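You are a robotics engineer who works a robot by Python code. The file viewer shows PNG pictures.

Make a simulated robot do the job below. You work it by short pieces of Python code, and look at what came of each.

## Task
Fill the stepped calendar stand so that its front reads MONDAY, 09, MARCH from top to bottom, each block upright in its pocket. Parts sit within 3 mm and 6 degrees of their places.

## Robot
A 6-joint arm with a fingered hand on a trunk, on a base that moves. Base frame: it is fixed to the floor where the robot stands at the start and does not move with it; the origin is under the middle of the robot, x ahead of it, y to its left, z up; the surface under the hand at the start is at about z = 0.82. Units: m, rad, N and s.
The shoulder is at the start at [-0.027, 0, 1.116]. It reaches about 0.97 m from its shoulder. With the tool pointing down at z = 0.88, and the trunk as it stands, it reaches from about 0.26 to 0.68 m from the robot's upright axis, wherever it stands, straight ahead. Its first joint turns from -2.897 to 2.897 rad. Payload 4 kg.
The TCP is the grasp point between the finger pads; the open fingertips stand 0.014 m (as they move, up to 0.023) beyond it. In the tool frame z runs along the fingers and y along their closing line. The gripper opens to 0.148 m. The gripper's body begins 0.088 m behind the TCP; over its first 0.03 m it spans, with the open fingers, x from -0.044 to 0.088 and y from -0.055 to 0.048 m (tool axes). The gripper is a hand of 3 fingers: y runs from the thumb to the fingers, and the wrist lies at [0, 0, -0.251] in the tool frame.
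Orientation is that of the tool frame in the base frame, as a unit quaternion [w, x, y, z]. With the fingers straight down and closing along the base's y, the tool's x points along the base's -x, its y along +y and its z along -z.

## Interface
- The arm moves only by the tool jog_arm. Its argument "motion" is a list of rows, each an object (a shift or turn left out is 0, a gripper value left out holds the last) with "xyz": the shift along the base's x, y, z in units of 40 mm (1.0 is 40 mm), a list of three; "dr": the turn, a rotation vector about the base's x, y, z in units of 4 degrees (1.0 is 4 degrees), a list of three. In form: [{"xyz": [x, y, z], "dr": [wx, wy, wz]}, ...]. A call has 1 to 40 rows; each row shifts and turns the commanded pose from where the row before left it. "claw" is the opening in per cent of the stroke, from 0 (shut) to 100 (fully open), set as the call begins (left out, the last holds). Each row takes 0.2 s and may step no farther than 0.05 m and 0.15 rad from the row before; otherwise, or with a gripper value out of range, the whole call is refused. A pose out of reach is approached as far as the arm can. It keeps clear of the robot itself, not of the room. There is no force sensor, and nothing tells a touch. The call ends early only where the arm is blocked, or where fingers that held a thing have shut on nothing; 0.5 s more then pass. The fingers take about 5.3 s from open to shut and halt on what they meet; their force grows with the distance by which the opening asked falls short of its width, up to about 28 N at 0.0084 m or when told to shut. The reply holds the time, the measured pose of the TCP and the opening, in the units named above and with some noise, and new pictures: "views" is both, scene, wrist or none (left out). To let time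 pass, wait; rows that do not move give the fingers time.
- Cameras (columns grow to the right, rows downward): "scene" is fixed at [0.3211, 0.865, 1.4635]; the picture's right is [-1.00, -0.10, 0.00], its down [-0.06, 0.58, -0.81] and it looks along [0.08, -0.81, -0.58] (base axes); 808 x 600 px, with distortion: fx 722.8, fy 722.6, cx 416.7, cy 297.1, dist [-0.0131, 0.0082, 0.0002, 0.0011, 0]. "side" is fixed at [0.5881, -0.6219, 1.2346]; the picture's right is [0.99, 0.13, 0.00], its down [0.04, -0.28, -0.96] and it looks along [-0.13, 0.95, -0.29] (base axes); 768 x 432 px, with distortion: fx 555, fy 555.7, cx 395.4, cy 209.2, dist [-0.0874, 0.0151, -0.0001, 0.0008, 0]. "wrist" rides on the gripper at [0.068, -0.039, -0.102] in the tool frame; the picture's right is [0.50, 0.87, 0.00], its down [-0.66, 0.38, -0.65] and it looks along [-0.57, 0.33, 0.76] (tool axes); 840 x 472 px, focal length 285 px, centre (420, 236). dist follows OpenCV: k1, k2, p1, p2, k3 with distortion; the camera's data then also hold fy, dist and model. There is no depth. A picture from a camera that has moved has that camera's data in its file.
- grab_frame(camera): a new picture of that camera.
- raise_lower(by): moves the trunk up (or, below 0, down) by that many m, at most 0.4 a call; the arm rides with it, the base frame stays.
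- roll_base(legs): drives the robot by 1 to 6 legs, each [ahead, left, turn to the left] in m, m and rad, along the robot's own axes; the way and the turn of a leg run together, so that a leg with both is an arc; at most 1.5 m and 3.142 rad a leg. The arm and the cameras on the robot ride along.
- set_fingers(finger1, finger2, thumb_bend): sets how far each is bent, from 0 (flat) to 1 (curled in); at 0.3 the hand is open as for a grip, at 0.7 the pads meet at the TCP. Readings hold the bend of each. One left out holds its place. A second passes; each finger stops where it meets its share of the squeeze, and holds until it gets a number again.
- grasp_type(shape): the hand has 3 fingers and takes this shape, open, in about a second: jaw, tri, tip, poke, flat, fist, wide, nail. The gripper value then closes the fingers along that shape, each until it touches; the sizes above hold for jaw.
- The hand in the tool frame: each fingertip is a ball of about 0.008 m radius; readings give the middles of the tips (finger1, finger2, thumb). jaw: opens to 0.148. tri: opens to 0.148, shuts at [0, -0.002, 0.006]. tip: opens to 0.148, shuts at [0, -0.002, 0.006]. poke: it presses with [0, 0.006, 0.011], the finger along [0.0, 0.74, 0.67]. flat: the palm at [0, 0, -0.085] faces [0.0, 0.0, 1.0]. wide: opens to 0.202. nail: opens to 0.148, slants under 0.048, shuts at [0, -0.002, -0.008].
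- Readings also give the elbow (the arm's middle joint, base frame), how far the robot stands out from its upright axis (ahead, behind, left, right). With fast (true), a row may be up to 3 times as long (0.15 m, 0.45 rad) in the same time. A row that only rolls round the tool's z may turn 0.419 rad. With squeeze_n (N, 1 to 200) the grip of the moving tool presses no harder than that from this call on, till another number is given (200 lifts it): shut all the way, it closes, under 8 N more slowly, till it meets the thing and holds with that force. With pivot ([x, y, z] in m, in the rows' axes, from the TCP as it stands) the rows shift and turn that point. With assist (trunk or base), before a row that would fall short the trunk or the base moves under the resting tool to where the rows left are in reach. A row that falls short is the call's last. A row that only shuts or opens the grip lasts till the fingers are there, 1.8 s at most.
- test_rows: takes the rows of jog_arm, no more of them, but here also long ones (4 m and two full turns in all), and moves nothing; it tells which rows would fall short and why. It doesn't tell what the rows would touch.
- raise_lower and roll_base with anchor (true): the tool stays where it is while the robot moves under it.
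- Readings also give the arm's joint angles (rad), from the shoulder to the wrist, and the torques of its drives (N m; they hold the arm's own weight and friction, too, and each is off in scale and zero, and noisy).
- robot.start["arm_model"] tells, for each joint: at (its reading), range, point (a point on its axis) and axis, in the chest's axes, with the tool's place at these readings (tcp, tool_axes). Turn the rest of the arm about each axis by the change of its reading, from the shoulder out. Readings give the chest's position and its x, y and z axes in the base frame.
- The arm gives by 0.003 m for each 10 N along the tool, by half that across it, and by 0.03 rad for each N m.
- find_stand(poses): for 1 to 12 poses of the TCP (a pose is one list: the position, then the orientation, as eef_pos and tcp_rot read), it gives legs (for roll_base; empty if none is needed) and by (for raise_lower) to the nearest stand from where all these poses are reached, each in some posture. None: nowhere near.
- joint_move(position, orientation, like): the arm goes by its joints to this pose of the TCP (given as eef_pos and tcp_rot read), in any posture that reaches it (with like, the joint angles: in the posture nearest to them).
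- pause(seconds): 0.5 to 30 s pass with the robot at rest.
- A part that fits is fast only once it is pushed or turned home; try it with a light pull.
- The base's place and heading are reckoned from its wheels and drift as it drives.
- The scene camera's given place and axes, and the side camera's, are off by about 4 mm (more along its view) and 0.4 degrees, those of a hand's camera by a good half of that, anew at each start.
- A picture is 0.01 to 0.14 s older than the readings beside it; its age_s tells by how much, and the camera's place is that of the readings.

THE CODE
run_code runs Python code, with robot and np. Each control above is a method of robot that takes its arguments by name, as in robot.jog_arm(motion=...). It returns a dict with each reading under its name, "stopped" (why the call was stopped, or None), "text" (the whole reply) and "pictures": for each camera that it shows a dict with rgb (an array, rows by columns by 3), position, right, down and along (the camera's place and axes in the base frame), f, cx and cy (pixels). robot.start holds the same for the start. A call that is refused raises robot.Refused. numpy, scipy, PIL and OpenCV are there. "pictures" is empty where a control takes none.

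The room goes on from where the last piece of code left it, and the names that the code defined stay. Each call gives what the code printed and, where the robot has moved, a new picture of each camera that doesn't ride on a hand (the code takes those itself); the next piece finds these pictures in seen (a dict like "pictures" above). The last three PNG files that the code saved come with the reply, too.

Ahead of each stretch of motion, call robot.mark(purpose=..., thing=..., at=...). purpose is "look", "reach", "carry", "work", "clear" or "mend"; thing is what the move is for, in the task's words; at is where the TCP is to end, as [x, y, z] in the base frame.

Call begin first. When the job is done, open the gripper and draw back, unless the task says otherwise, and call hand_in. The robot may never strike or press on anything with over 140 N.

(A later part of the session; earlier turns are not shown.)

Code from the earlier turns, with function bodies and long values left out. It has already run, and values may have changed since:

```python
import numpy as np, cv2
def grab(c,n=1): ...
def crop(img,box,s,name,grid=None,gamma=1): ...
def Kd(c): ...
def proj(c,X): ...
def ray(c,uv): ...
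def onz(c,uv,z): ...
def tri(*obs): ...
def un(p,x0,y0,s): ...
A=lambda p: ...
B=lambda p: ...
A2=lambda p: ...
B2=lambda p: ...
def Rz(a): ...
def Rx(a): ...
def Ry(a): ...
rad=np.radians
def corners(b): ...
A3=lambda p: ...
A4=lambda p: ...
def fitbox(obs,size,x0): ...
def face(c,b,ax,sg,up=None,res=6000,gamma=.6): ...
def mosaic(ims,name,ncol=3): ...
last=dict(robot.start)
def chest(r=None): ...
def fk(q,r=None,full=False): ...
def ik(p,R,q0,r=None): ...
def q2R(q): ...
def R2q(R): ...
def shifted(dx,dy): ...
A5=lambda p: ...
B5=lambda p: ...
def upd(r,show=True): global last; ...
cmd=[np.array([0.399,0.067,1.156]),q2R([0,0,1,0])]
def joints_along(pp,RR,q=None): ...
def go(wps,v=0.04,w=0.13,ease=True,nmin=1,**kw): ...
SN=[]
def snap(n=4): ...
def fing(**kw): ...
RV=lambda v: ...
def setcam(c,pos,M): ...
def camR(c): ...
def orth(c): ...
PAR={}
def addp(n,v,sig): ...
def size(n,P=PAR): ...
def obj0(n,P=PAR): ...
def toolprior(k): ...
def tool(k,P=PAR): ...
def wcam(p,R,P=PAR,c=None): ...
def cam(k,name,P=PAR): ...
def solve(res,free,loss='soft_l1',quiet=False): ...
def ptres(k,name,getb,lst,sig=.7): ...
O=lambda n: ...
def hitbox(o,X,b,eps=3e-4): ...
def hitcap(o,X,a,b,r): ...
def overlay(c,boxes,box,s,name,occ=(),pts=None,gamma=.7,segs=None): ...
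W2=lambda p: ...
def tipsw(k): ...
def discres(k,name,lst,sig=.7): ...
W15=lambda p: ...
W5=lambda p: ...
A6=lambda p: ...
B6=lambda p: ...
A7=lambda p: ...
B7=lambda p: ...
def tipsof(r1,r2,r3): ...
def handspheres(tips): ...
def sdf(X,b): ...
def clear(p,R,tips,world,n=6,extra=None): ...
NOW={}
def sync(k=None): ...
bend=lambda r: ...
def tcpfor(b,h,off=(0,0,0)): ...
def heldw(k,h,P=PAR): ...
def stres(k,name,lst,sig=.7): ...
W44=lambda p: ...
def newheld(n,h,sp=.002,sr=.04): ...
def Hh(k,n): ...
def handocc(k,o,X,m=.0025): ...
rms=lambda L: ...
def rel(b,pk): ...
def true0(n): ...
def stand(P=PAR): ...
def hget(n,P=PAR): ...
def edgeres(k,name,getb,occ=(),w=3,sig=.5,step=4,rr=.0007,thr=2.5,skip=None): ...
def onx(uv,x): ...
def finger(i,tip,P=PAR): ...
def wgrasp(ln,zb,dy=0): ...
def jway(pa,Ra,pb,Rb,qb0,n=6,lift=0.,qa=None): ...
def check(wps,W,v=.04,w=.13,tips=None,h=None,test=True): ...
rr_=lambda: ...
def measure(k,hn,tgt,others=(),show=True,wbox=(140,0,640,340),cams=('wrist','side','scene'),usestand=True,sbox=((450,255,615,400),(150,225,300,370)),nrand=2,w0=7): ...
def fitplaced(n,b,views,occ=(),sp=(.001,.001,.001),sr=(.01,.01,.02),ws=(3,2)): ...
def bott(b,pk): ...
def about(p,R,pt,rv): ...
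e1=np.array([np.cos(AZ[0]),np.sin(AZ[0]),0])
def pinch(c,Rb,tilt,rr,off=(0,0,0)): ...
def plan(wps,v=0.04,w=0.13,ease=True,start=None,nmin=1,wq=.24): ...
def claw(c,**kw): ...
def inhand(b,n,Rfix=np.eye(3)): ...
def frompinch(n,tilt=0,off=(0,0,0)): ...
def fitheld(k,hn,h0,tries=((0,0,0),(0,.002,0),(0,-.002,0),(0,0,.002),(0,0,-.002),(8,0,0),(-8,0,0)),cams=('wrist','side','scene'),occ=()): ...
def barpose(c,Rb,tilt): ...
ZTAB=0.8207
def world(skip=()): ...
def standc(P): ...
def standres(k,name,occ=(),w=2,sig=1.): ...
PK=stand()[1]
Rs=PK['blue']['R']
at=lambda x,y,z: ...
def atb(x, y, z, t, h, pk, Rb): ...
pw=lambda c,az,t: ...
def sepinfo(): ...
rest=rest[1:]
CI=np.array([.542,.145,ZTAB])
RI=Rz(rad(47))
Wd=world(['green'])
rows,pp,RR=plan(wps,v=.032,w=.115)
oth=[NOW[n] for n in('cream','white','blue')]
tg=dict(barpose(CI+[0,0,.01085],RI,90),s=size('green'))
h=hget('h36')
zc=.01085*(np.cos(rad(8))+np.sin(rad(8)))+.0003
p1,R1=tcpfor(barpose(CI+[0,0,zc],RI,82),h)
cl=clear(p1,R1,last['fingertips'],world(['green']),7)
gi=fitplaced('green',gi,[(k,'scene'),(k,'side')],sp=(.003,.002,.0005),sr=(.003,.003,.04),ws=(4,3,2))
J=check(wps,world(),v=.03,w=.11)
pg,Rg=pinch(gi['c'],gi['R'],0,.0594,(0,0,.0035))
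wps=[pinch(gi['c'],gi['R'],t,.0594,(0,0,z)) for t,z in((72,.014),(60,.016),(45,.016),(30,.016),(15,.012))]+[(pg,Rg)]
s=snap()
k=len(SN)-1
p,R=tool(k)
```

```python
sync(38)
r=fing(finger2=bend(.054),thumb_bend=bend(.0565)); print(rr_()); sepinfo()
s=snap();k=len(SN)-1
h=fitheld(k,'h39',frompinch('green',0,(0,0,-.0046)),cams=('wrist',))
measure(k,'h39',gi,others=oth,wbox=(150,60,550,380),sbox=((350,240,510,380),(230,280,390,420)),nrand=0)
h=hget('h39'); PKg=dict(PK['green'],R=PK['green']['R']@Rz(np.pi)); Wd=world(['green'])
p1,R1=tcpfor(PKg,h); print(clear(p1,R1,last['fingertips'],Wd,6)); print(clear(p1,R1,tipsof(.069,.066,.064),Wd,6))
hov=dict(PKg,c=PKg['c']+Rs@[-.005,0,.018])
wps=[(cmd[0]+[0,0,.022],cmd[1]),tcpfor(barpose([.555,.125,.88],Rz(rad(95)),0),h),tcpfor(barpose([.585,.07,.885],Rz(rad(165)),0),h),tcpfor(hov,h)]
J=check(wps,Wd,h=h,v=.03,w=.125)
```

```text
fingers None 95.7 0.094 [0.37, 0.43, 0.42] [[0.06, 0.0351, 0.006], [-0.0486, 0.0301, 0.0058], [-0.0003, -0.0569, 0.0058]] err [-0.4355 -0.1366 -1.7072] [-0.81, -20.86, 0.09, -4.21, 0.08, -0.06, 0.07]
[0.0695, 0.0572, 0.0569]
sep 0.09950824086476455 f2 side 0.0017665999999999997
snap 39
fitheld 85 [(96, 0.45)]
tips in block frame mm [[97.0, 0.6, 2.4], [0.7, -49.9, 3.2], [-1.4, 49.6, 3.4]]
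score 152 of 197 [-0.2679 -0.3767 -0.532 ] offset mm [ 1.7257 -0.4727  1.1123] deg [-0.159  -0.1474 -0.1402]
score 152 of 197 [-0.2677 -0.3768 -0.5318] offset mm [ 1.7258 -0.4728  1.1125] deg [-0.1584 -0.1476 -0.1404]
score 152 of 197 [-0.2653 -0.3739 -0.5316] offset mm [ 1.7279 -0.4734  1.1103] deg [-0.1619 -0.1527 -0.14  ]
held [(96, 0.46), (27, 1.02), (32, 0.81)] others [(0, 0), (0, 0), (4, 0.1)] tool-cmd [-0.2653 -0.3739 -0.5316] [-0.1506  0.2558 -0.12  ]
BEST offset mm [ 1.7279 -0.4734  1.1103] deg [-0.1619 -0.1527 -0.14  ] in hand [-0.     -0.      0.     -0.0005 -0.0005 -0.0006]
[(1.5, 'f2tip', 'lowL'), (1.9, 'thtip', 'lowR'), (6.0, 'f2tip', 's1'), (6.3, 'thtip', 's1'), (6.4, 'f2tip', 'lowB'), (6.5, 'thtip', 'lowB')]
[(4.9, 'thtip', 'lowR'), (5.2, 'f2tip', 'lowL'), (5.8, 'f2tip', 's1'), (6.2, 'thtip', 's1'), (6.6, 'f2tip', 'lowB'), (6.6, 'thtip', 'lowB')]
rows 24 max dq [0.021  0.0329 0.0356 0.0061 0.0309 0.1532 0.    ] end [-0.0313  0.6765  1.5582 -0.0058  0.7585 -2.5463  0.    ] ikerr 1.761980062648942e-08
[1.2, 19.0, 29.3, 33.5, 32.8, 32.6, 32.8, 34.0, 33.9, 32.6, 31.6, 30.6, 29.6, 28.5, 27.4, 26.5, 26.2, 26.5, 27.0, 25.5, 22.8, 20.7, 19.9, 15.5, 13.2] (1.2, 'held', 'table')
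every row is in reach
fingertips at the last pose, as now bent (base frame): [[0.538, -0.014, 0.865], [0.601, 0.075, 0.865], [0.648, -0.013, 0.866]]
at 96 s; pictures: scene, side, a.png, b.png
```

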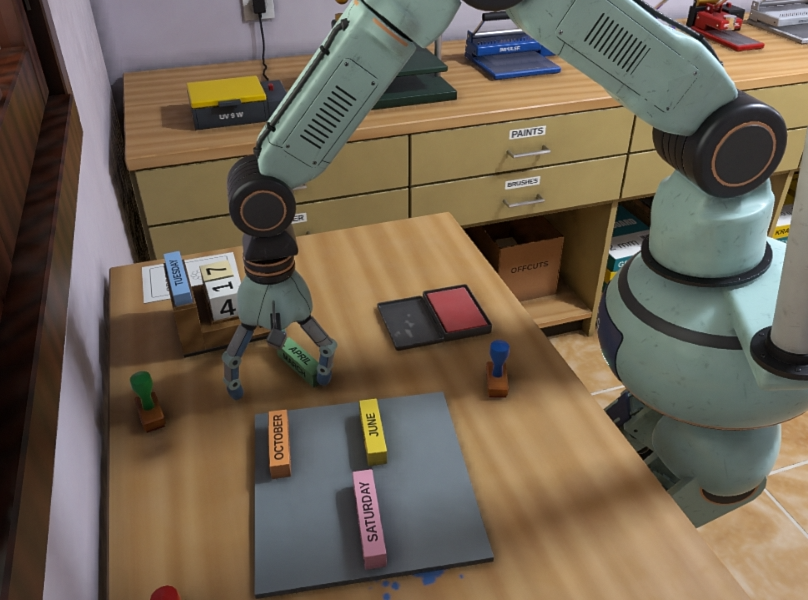

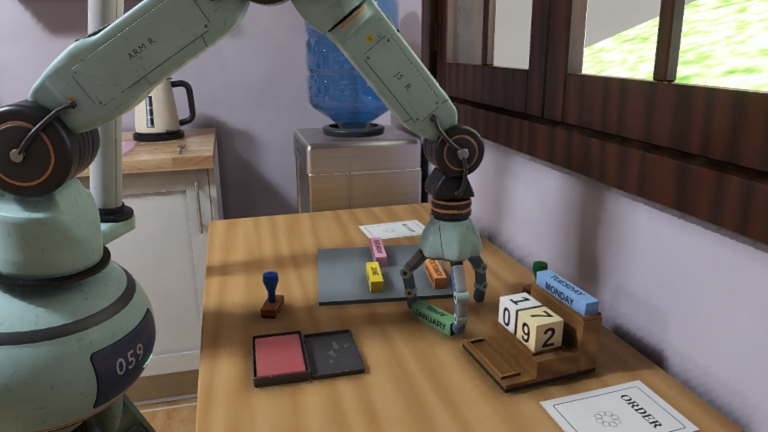

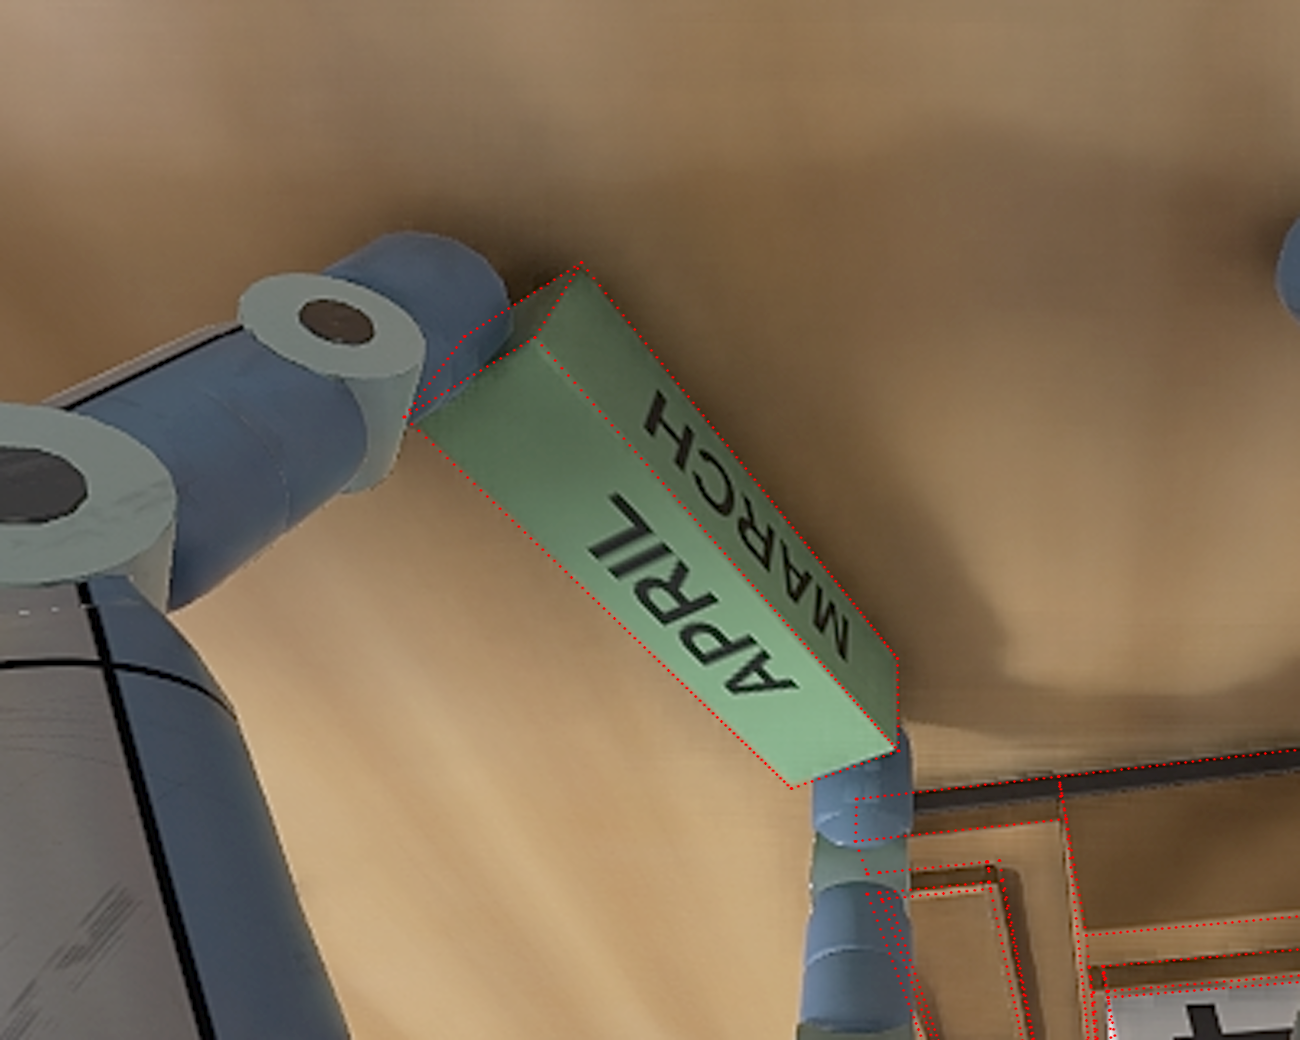

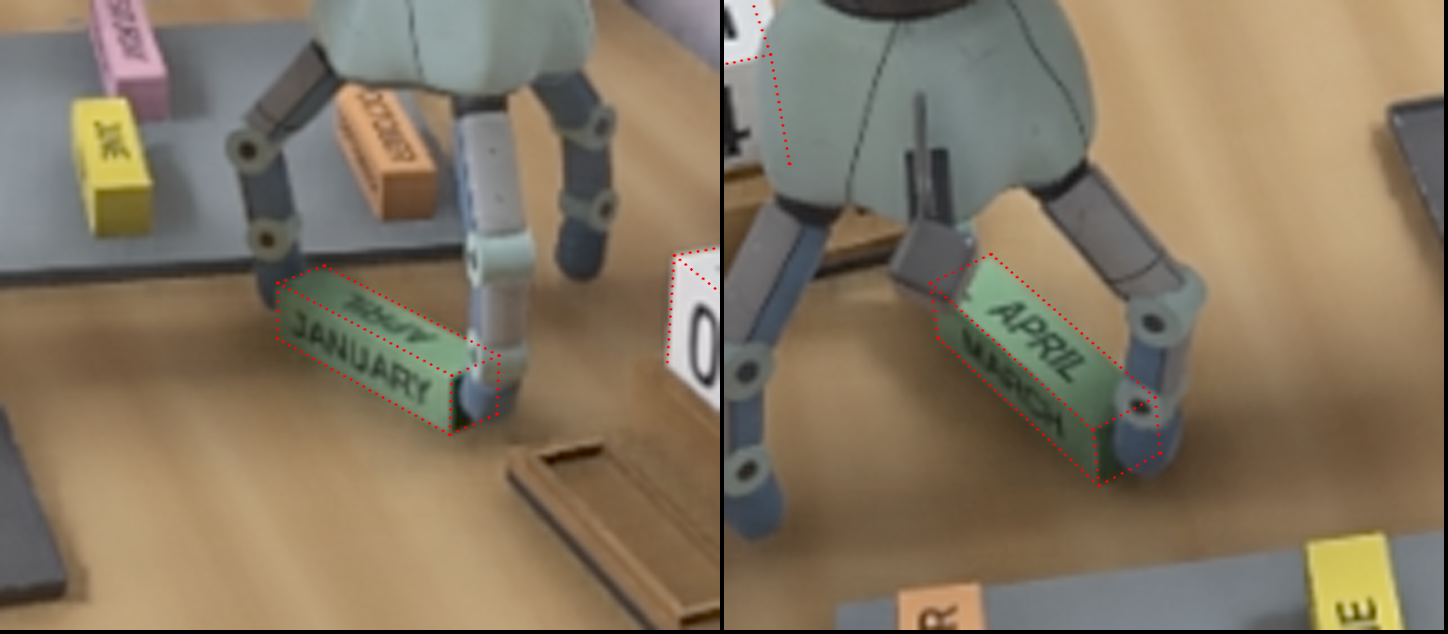

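```python
robot.mark(purpose='carry',thing='MARCH block',at=p1.round(4).tolist())
r=go(wps,v=.03,w=.125)
s=snap();k=len(SN)-1
print(k, sepinfo())
h=fitheld(k,'h40',hget('h39'),cams=('wrist',))
measure(k,'h40',PKg,others=oth,sbox=((450,255,615,400),(150,225,300,370)),show=True)
print(bott(Hh(k,'h40')(PAR),PK['green']))
```

```text
rows 24 stopped None t 101.1 cmd [0.5999 0.0176 0.8715] err mm [ 0.5437 -0.5788 -1.4027] deg [-0.1218  0.11   -0.2886]
  w 0.0935 [0.37, 0.43, 0.43] [[0.06, 0.0351, 0.006], [-0.0486, 0.0301, 0.0058], [0.0, -0.0549, 0.0066]] q [-0.03, 0.679, 0.0, 1.553, -0.007, 0.763, -2.543] tq [0.23, -20.3, 0.16, -4.62, 0.06, -0.03, 0.13] chest [0.0023, -0.0002, 1.1208]
snap 40
sep 0.09791629077942035 f2 side 0.0017665999999999997
40 None
fitheld 86 [(95, 0.34)]
tips in block frame mm [[96.0, 1.4, 3.8], [-0.0, -49.5, 2.9], [-1.4, 48.4, 2.0]]
score 195 of 233 [ 0.6413  0.3124 -0.8257] offset mm [ 5.0449 -0.347  17.4565] deg [-0.015   1.1619 -0.3563]
score 195 of 233 [ 0.6419  0.3119 -0.8255] offset mm [ 5.0446 -0.3466 17.4565] deg [-0.0146  1.1626 -0.3554]
score 194 of 231 [ 0.6121  0.2434 -0.8513] offset mm [ 5.1319 -0.2717 17.4876] deg [ 0.0687  1.2067 -0.3786]
score 194 of 231 [ 0.613   0.2472 -0.8471] offset mm [ 5.1265 -0.2753 17.4859] deg [ 0.0659  1.1926 -0.3783]
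score 195 of 235 [ 0.645   0.3143 -0.811 ] offset mm [ 5.0347 -0.3503 17.4581] deg [-0.0116  1.1019 -0.3492]
held [(95, 0.42), (31, 0.51), (11, 1.03)] others [(14, 0.23), (33, 0.69), (24, 0.51)] tool-cmd [ 0.645   0.3143 -0.811 ] [ 0.1127 -0.157  -0.1857]
BEST offset mm [ 5.0347 -0.3503 17.4581] deg [-0.0116  1.1019 -0.3492] in hand [-0.0002  0.      0.0003 -0.0046 -0.0003 -0.0032]
[[-1.   -1.   -5.09  0.42 17.24]
 [-1.    1.   -4.56  0.42 17.26]
 [ 1.   -1.   -5.09  0.29 17.66]
 [ 1.    1.   -4.56  0.28 17.68]]
at 101 s; pictures: scene, side, a.png, b.png
```

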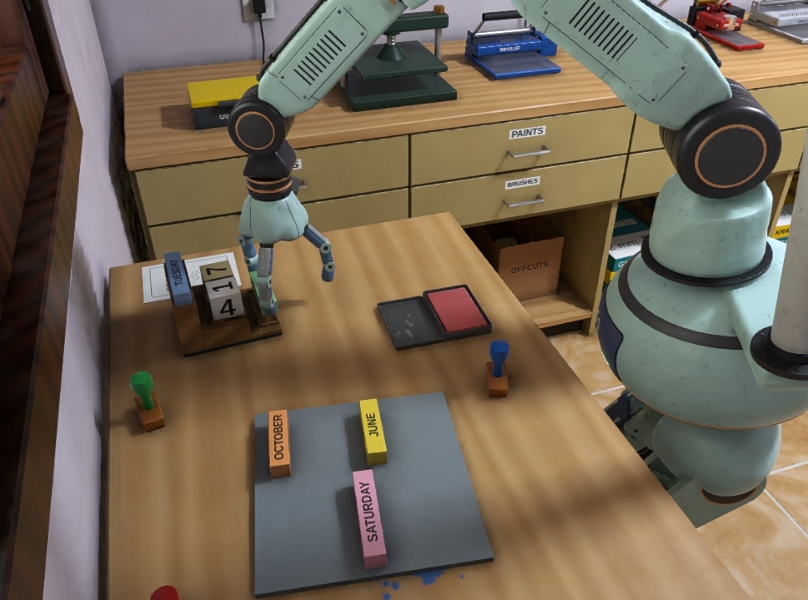

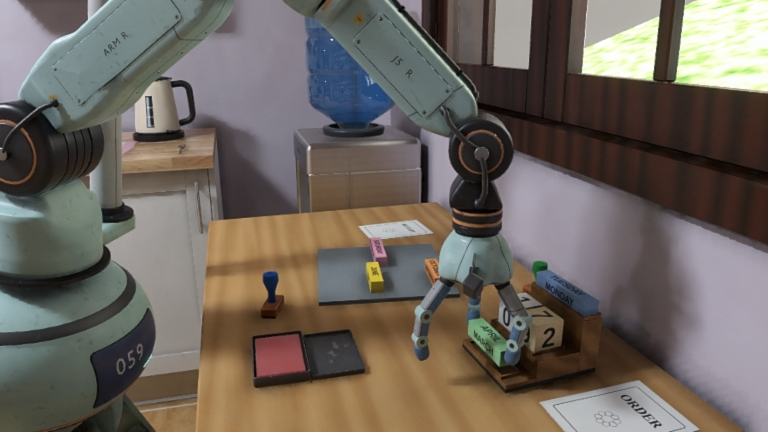

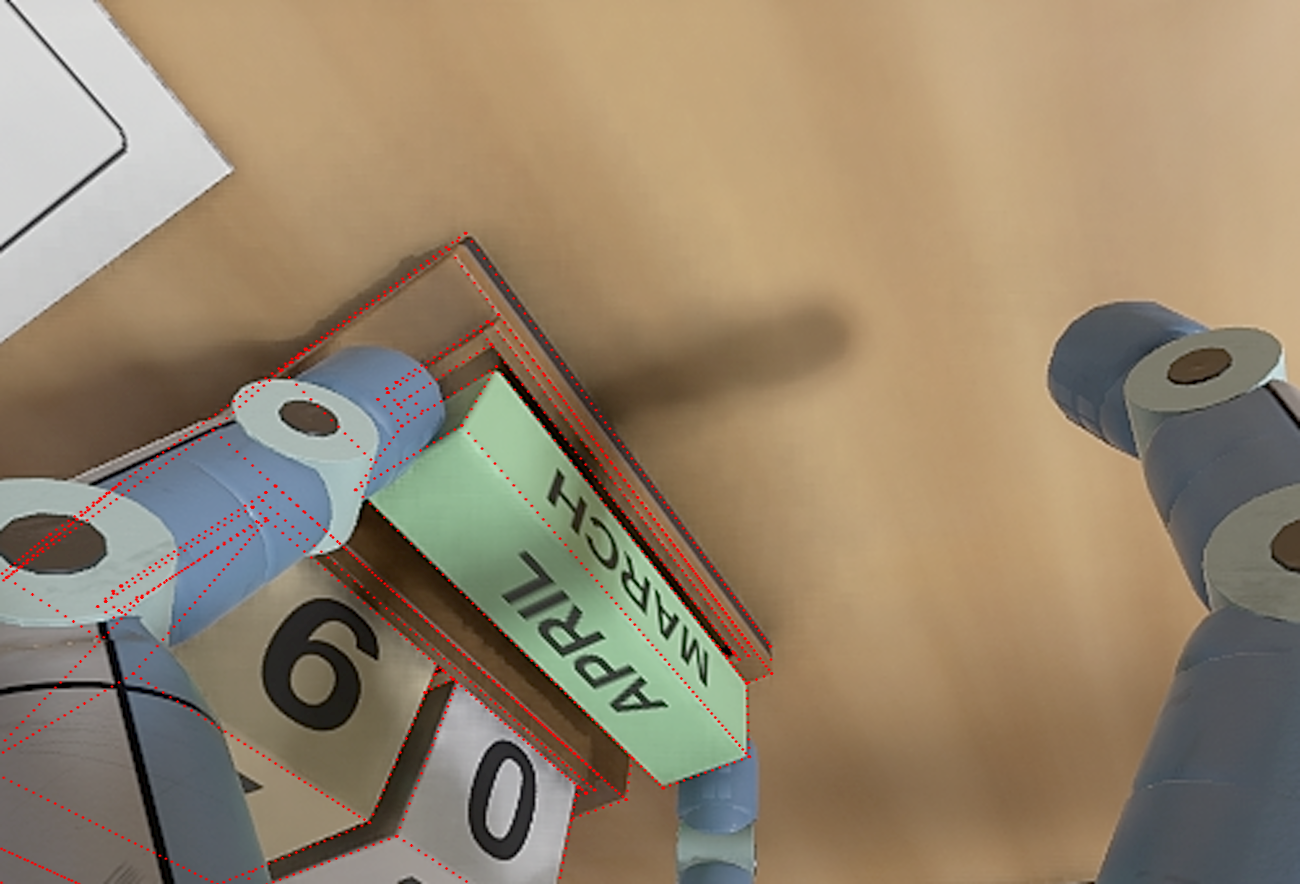

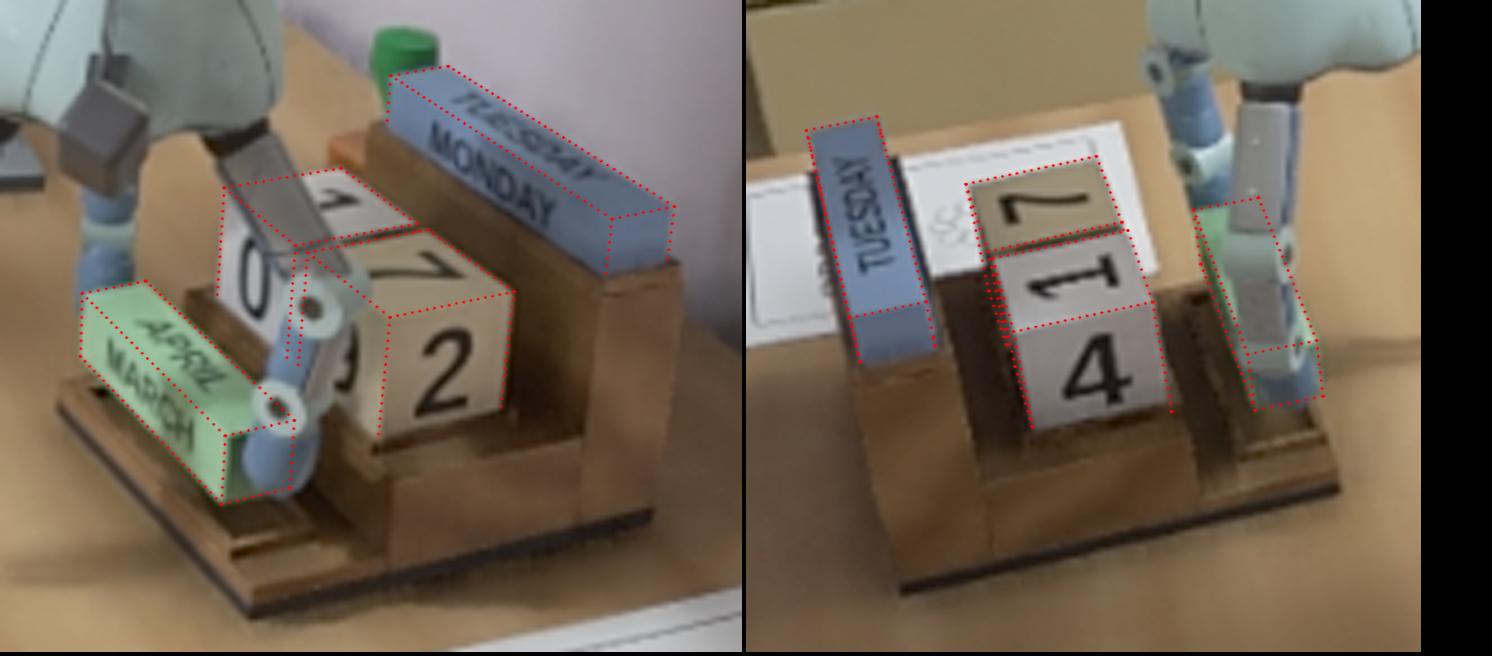

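```python
print(PK['green'], hget('h40'))
from PIL import Image
w=SN[k]['wrist']['rgb'] if 'wrist' in SN[k] else None
print(SN[k].keys())
measure(k,'h40',PKg,others=oth,wbox=(330,190,500,400),sbox=((455,315,535,395),(235,265,300,345)),show=True)
```

```text
{'c': array([0.6284, 0.0333, 0.8446]), 'R': array([[ 0.8855, -0.4647,  0.    ],
       [ 0.4647,  0.8855,  0.    ],
       [ 0.    ,  0.    ,  1.    ]]), 's': array([0.0217, 0.0873, 0.0217])} {'c': array([-0.0236, -0.0125,  0.0089]), 'R': array([[ 0.8624,  0.5061,  0.0092],
       [ 0.5061, -0.8625,  0.0023],
       [ 0.0091,  0.0027, -1.    ]]), 's': array([0.0217, 0.0873, 0.0217]), 'n': 'green'}
dict_keys(['wrist', 'scene', 'side', 'last', 'cmd', 'tp'])
score 195 of 233 [ 0.6413  0.3124 -0.8257] offset mm [ 5.0449 -0.347  17.4565] deg [-0.015   1.1619 -0.3563]
score 195 of 233 [ 0.6419  0.3119 -0.8255] offset mm [ 5.0446 -0.3466 17.4565] deg [-0.0146  1.1626 -0.3554]
score 194 of 231 [ 0.6121  0.2434 -0.8513] offset mm [ 5.1319 -0.2717 17.4876] deg [ 0.0687  1.2067 -0.3786]
score 194 of 231 [ 0.613   0.2472 -0.8471] offset mm [ 5.1265 -0.2753 17.4859] deg [ 0.0659  1.1926 -0.3783]
score 195 of 235 [ 0.645   0.3143 -0.811 ] offset mm [ 5.0347 -0.3503 17.4581] deg [-0.0116  1.1019 -0.3492]
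held [(95, 0.42), (31, 0.51), (11, 1.03)] others [(14, 0.23), (33, 0.69), (24, 0.51)] tool-cmd [ 0.645   0.3143 -0.811 ] [ 0.1127 -0.157  -0.1857]
BEST offset mm [ 5.0347 -0.3503 17.4581] deg [-0.0116  1.1019 -0.3492] in hand [-0.0002  0.      0.0003 -0.0046 -0.0003 -0.0032]
at 101 s; pictures: a.png, b.png
```

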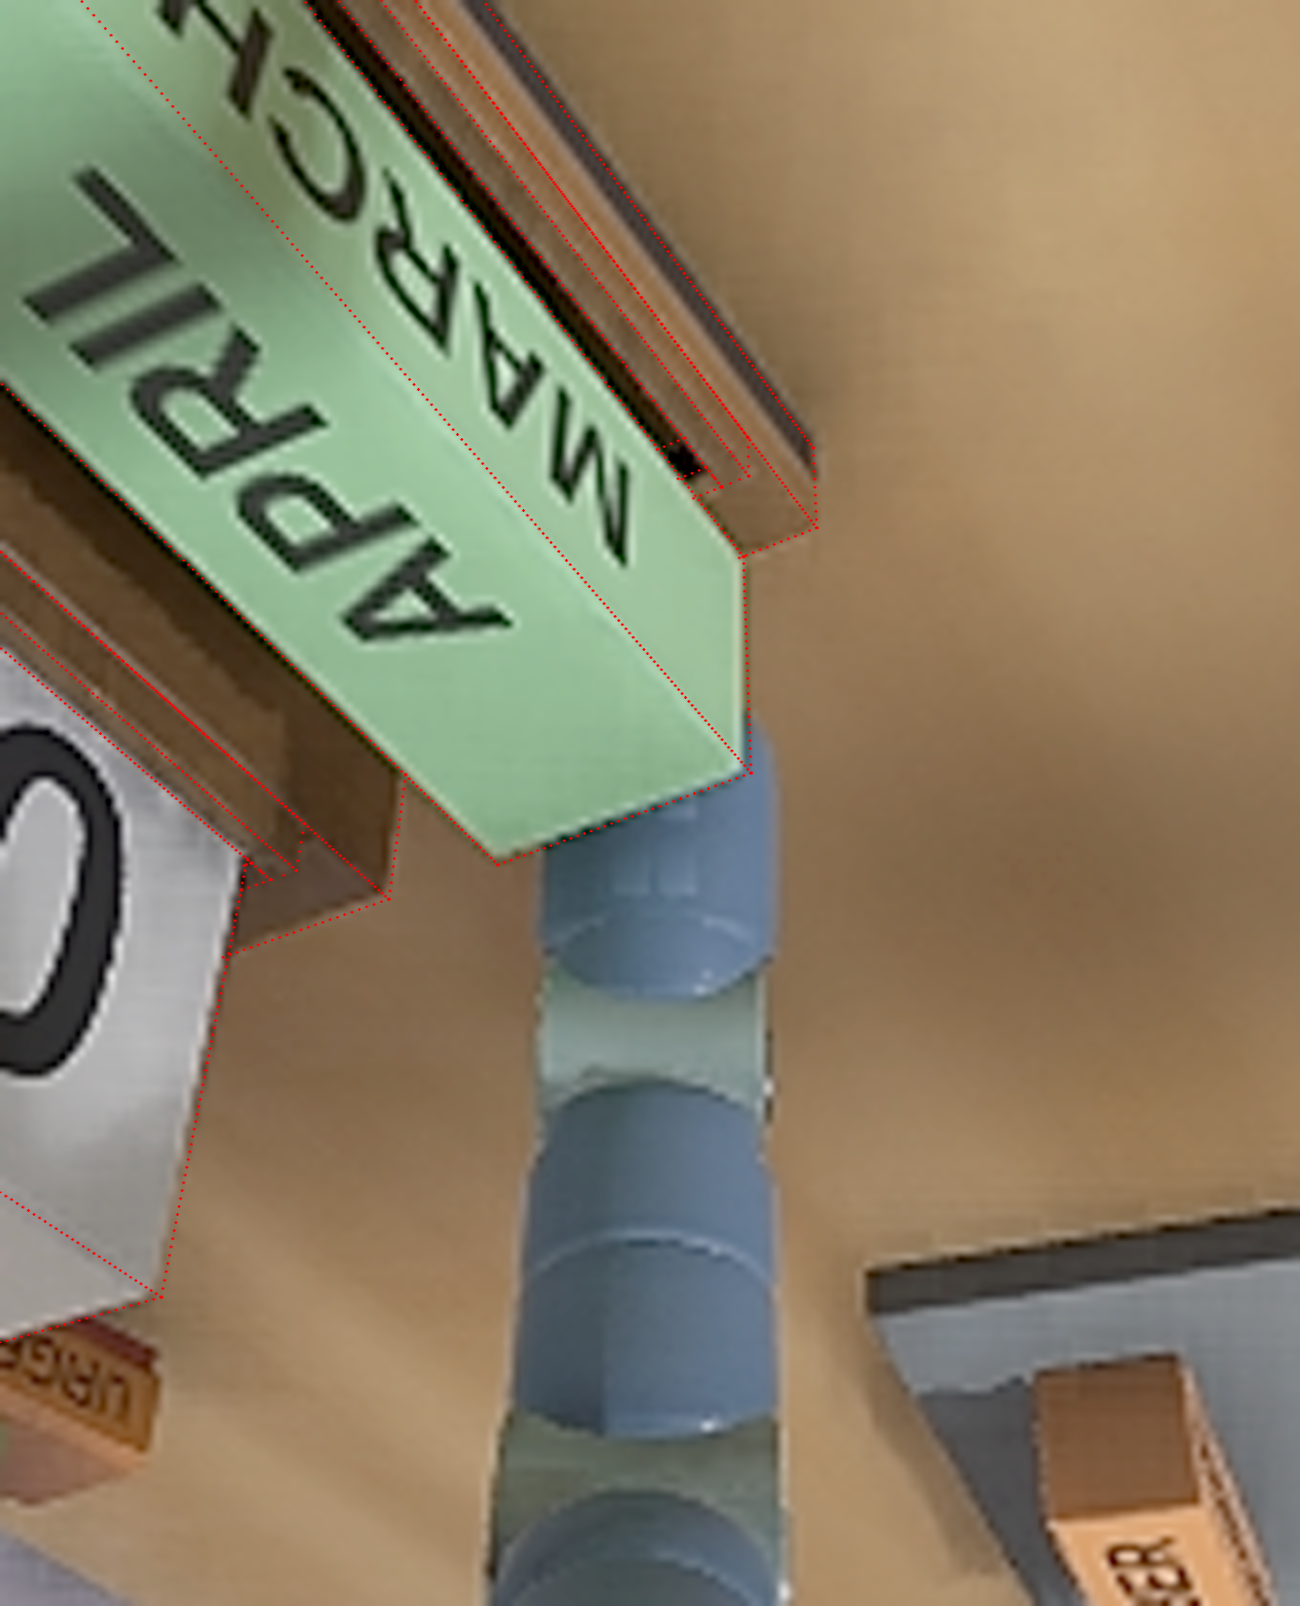

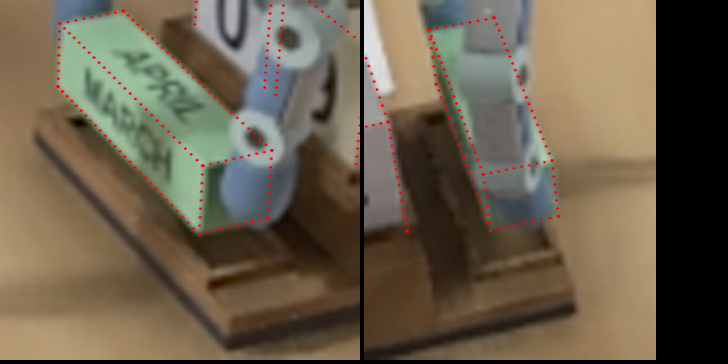

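```python
import dis
h=hget('h40')
def boxat(p,R,h): return dict(h,c=p+R@h['c'],R=R@h['R'])
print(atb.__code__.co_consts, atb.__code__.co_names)
for a in [(-.0003,0,.0075,-3),(-.3,0,7.5,-3)]:
    p,R=atb(*a,h,PK['green'],PKg['R'])
    print(a,p); print(bott(boxat(p,R,h),PK['green']))
print(cmd)
```

```text
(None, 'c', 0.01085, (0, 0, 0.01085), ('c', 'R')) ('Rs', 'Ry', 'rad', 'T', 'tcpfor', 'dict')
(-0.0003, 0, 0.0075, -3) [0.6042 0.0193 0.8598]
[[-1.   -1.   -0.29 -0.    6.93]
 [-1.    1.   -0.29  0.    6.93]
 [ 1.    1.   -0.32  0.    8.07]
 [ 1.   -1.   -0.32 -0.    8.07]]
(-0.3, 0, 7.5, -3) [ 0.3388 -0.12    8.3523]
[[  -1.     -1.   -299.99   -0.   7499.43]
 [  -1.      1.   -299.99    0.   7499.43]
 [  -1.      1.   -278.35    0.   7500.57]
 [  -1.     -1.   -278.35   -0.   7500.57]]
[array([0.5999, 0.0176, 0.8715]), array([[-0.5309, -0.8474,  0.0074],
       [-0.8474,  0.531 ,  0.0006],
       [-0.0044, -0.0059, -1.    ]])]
at 101 s; pictures: none, as the robot has not moved
```

```python
sync(k)
A=lambda x,y,z,t: atb(x,y,z,t,h,PK['green'],PKg['R'])
robot.mark(purpose='carry',thing='MARCH block',at=A(0,0,0,0)[0].round(4).tolist())
r=go([A(-.0010,0,.0105,-2),A(-.0003,0,.0075,-3)],v=.005,w=.03)
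s=snap();k=len(SN)-1
measure(k,'h40',PKg,others=oth,wbox=(200,70,460,320),sbox=((455,315,535,395),(235,265,300,345)),show=True)
print(bott(Hh(k,'h40')(PAR),PK['green']))
```

```text
rows 3 stopped None t 102.2 cmd [0.6042 0.0193 0.8598] err mm [ 1.1073 -0.0529  0.1737] deg [-0.1701  0.5066 -0.0357]
  w 0.0935 [0.37, 0.43, 0.43] [[0.06, 0.0351, 0.006], [-0.0486, 0.0301, 0.0058], [0.0, -0.0549, 0.0066]] q [-0.026, 0.693, 0.0, 1.566, 0.017, 0.71, -2.571] tq [0.01, -20.92, 0.11, -4.51, 0.05, -0.2, 0.04] chest [0.0025, -0.0002, 1.1208]
snap 41
score 190 of 228 [0.5063 0.5383 0.2244] offset mm [ 0.2131 -0.1983  7.6774] deg [-0.3064  2.8798 -0.1682]
score 190 of 228 [0.506  0.5378 0.2253] offset mm [ 0.2139 -0.1966  7.6776] deg [-0.3016  2.8775 -0.1699]
score 190 of 228 [0.5059 0.5335 0.2265] offset mm [ 0.2147 -0.1938  7.6775] deg [-0.3025  2.8779 -0.1679]
score 190 of 228 [0.506  0.5323 0.2315] offset mm [ 0.2155 -0.1949  7.6822] deg [-0.3077  2.8782 -0.1655]
score 190 of 228 [0.503  0.5622 0.2134] offset mm [ 0.2036 -0.2152  7.6684] deg [-0.305   2.8859 -0.178 ]
held [(96, 0.43), (31, 0.64), (13, 0.88)] others [(13, 0.43), (22, 0.62), (24, 0.45)] tool-cmd [0.503  0.5622 0.2134] [ 0.1668  0.2893 -0.1471]
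BEST offset mm [ 0.2036 -0.2152  7.6684] deg [-0.305   2.8859 -0.178 ] in hand [-0.0002  0.      0.0002 -0.0044 -0.0015 -0.0028]
[[-1.   -1.    0.23  0.31  6.9 ]
 [-1.    1.    0.49  0.31  7.37]
 [ 1.   -1.    0.2   0.24  7.99]
 [ 1.    1.    0.46  0.24  8.46]]
at 102 s; pictures: scene, side, a.png, b.png
```

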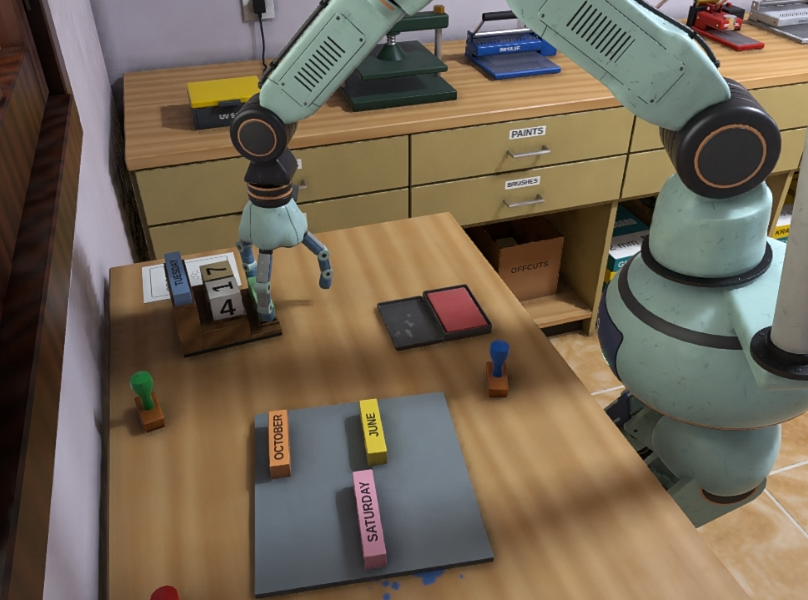

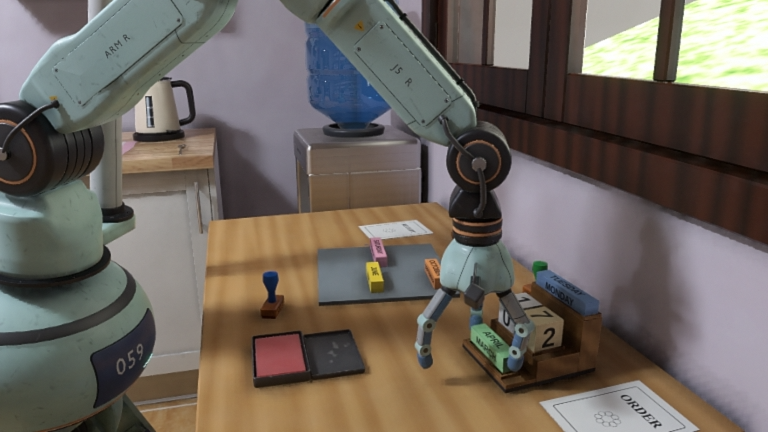

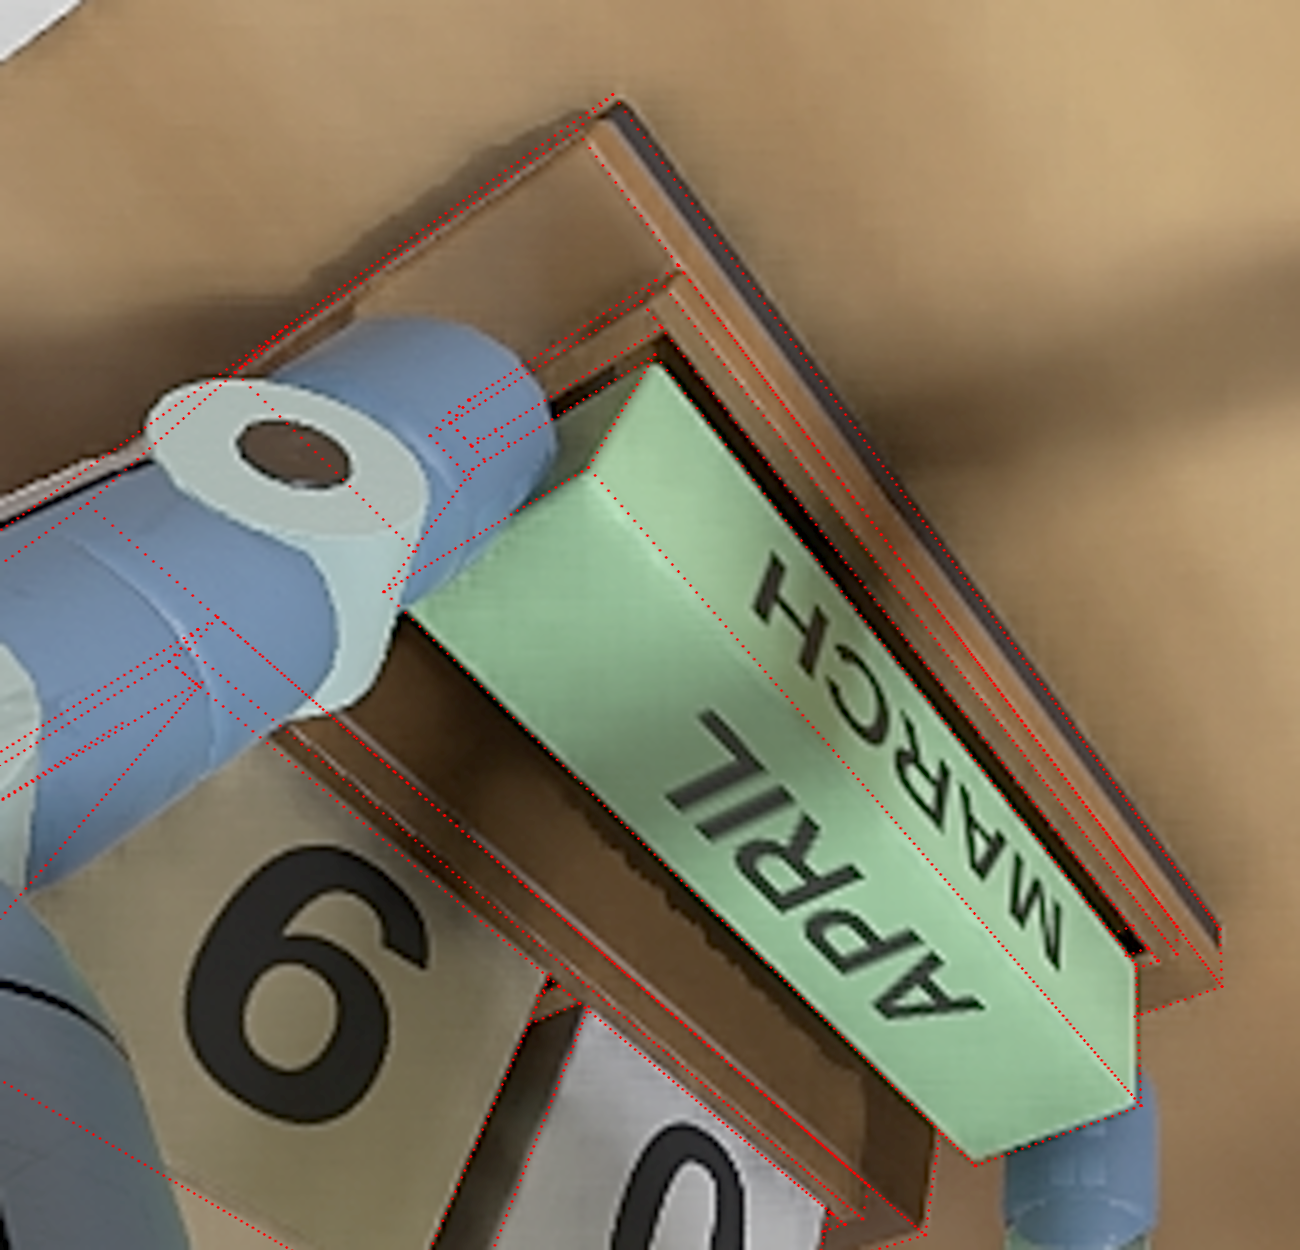

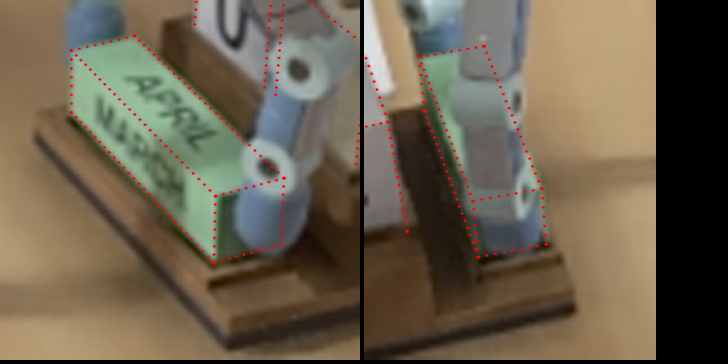

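```python
sync(k); h=hget('h40')
r=go([A(-.0003,0,.0066,-3),A(-.0003,0,.005,-3),A(-.0003,0,.0033,-2.5)],v=.0018,w=.03,ease=False)
s=snap();k=len(SN)-1
h=fitheld(k,'h42',hget('h40'),cams=('wrist',))
measure(k,'h42',PKg,others=oth,wbox=(200,70,460,320),sbox=((455,315,535,395),(235,265,300,345)),show=True)
print(bott(Hh(k,'h42')(PAR),PK['green']))
```

```text
rows 3 stopped None t 103.1 cmd [0.6044 0.0194 0.8558] err mm [-0.3592 -0.9523 -1.0489] deg [-0.1861 -0.1474  0.0354]
  w 0.0935 [0.37, 0.43, 0.43] [[0.06, 0.0351, 0.006], [-0.0486, 0.0301, 0.0058], [0.0, -0.0549, 0.0066]] q [-0.03, 0.698, 0.0, 1.571, 0.002, 0.698, -2.559] tq [-0.23, -20.81, 0.12, -4.85, -0.01, -0.07, 0.11] chest [0.0027, -0.0002, 1.1208]
snap 42
fitheld 59 [(67, 0.46)]
tips in block frame mm [[96.3, 1.3, 4.9], [0.2, -49.4, 3.0], [-1.0, 48.5, 2.5]]
score 143 of 169 [-0.287  -0.1581 -0.0004] offset mm [ 0.4087 -0.3087  2.9091] deg [-0.2849  3.8507  0.289 ]
score 143 of 169 [-0.2874 -0.1599  0.0012] offset mm [ 0.4128 -0.3055  2.9125] deg [-0.2844  3.8356  0.2872]
score 147 of 174 [-0.3351 -0.3492  0.1184] offset mm [ 0.7399 -0.074   3.2093] deg [-0.1708  3.6306  0.2777]
score 146 of 172 [-0.3479 -0.3485  0.0942] offset mm [ 0.777  -0.0546  3.2238] deg [-0.1459  3.6361  0.2366]
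score 143 of 169 [-0.288  -0.2037  0.0179] offset mm [ 0.4278 -0.2766  2.9173] deg [-0.2801  3.8338  0.3034]
held [(67, 0.41), (18, 0.45), (13, 1.18)] others [(9, 0.3), (21, 0.47), (21, 0.45)] tool-cmd [-0.3351 -0.3492  0.1184] [-0.0188 -0.4245 -0.0475]
BEST offset mm [ 0.7399 -0.074   3.2093] deg [-0.1708  3.6306  0.2777] in hand [-0.0004  0.0001  0.0003 -0.0042 -0.0064 -0.0058]
[[-1.   -1.    0.18  0.06  2.42]
 [-1.    1.   -0.25  0.06  2.67]
 [ 1.   -1.    0.14  0.16  3.79]
 [ 1.    1.   -0.29  0.16  4.04]]
at 103 s; pictures: scene, side, a.png, b.png
```

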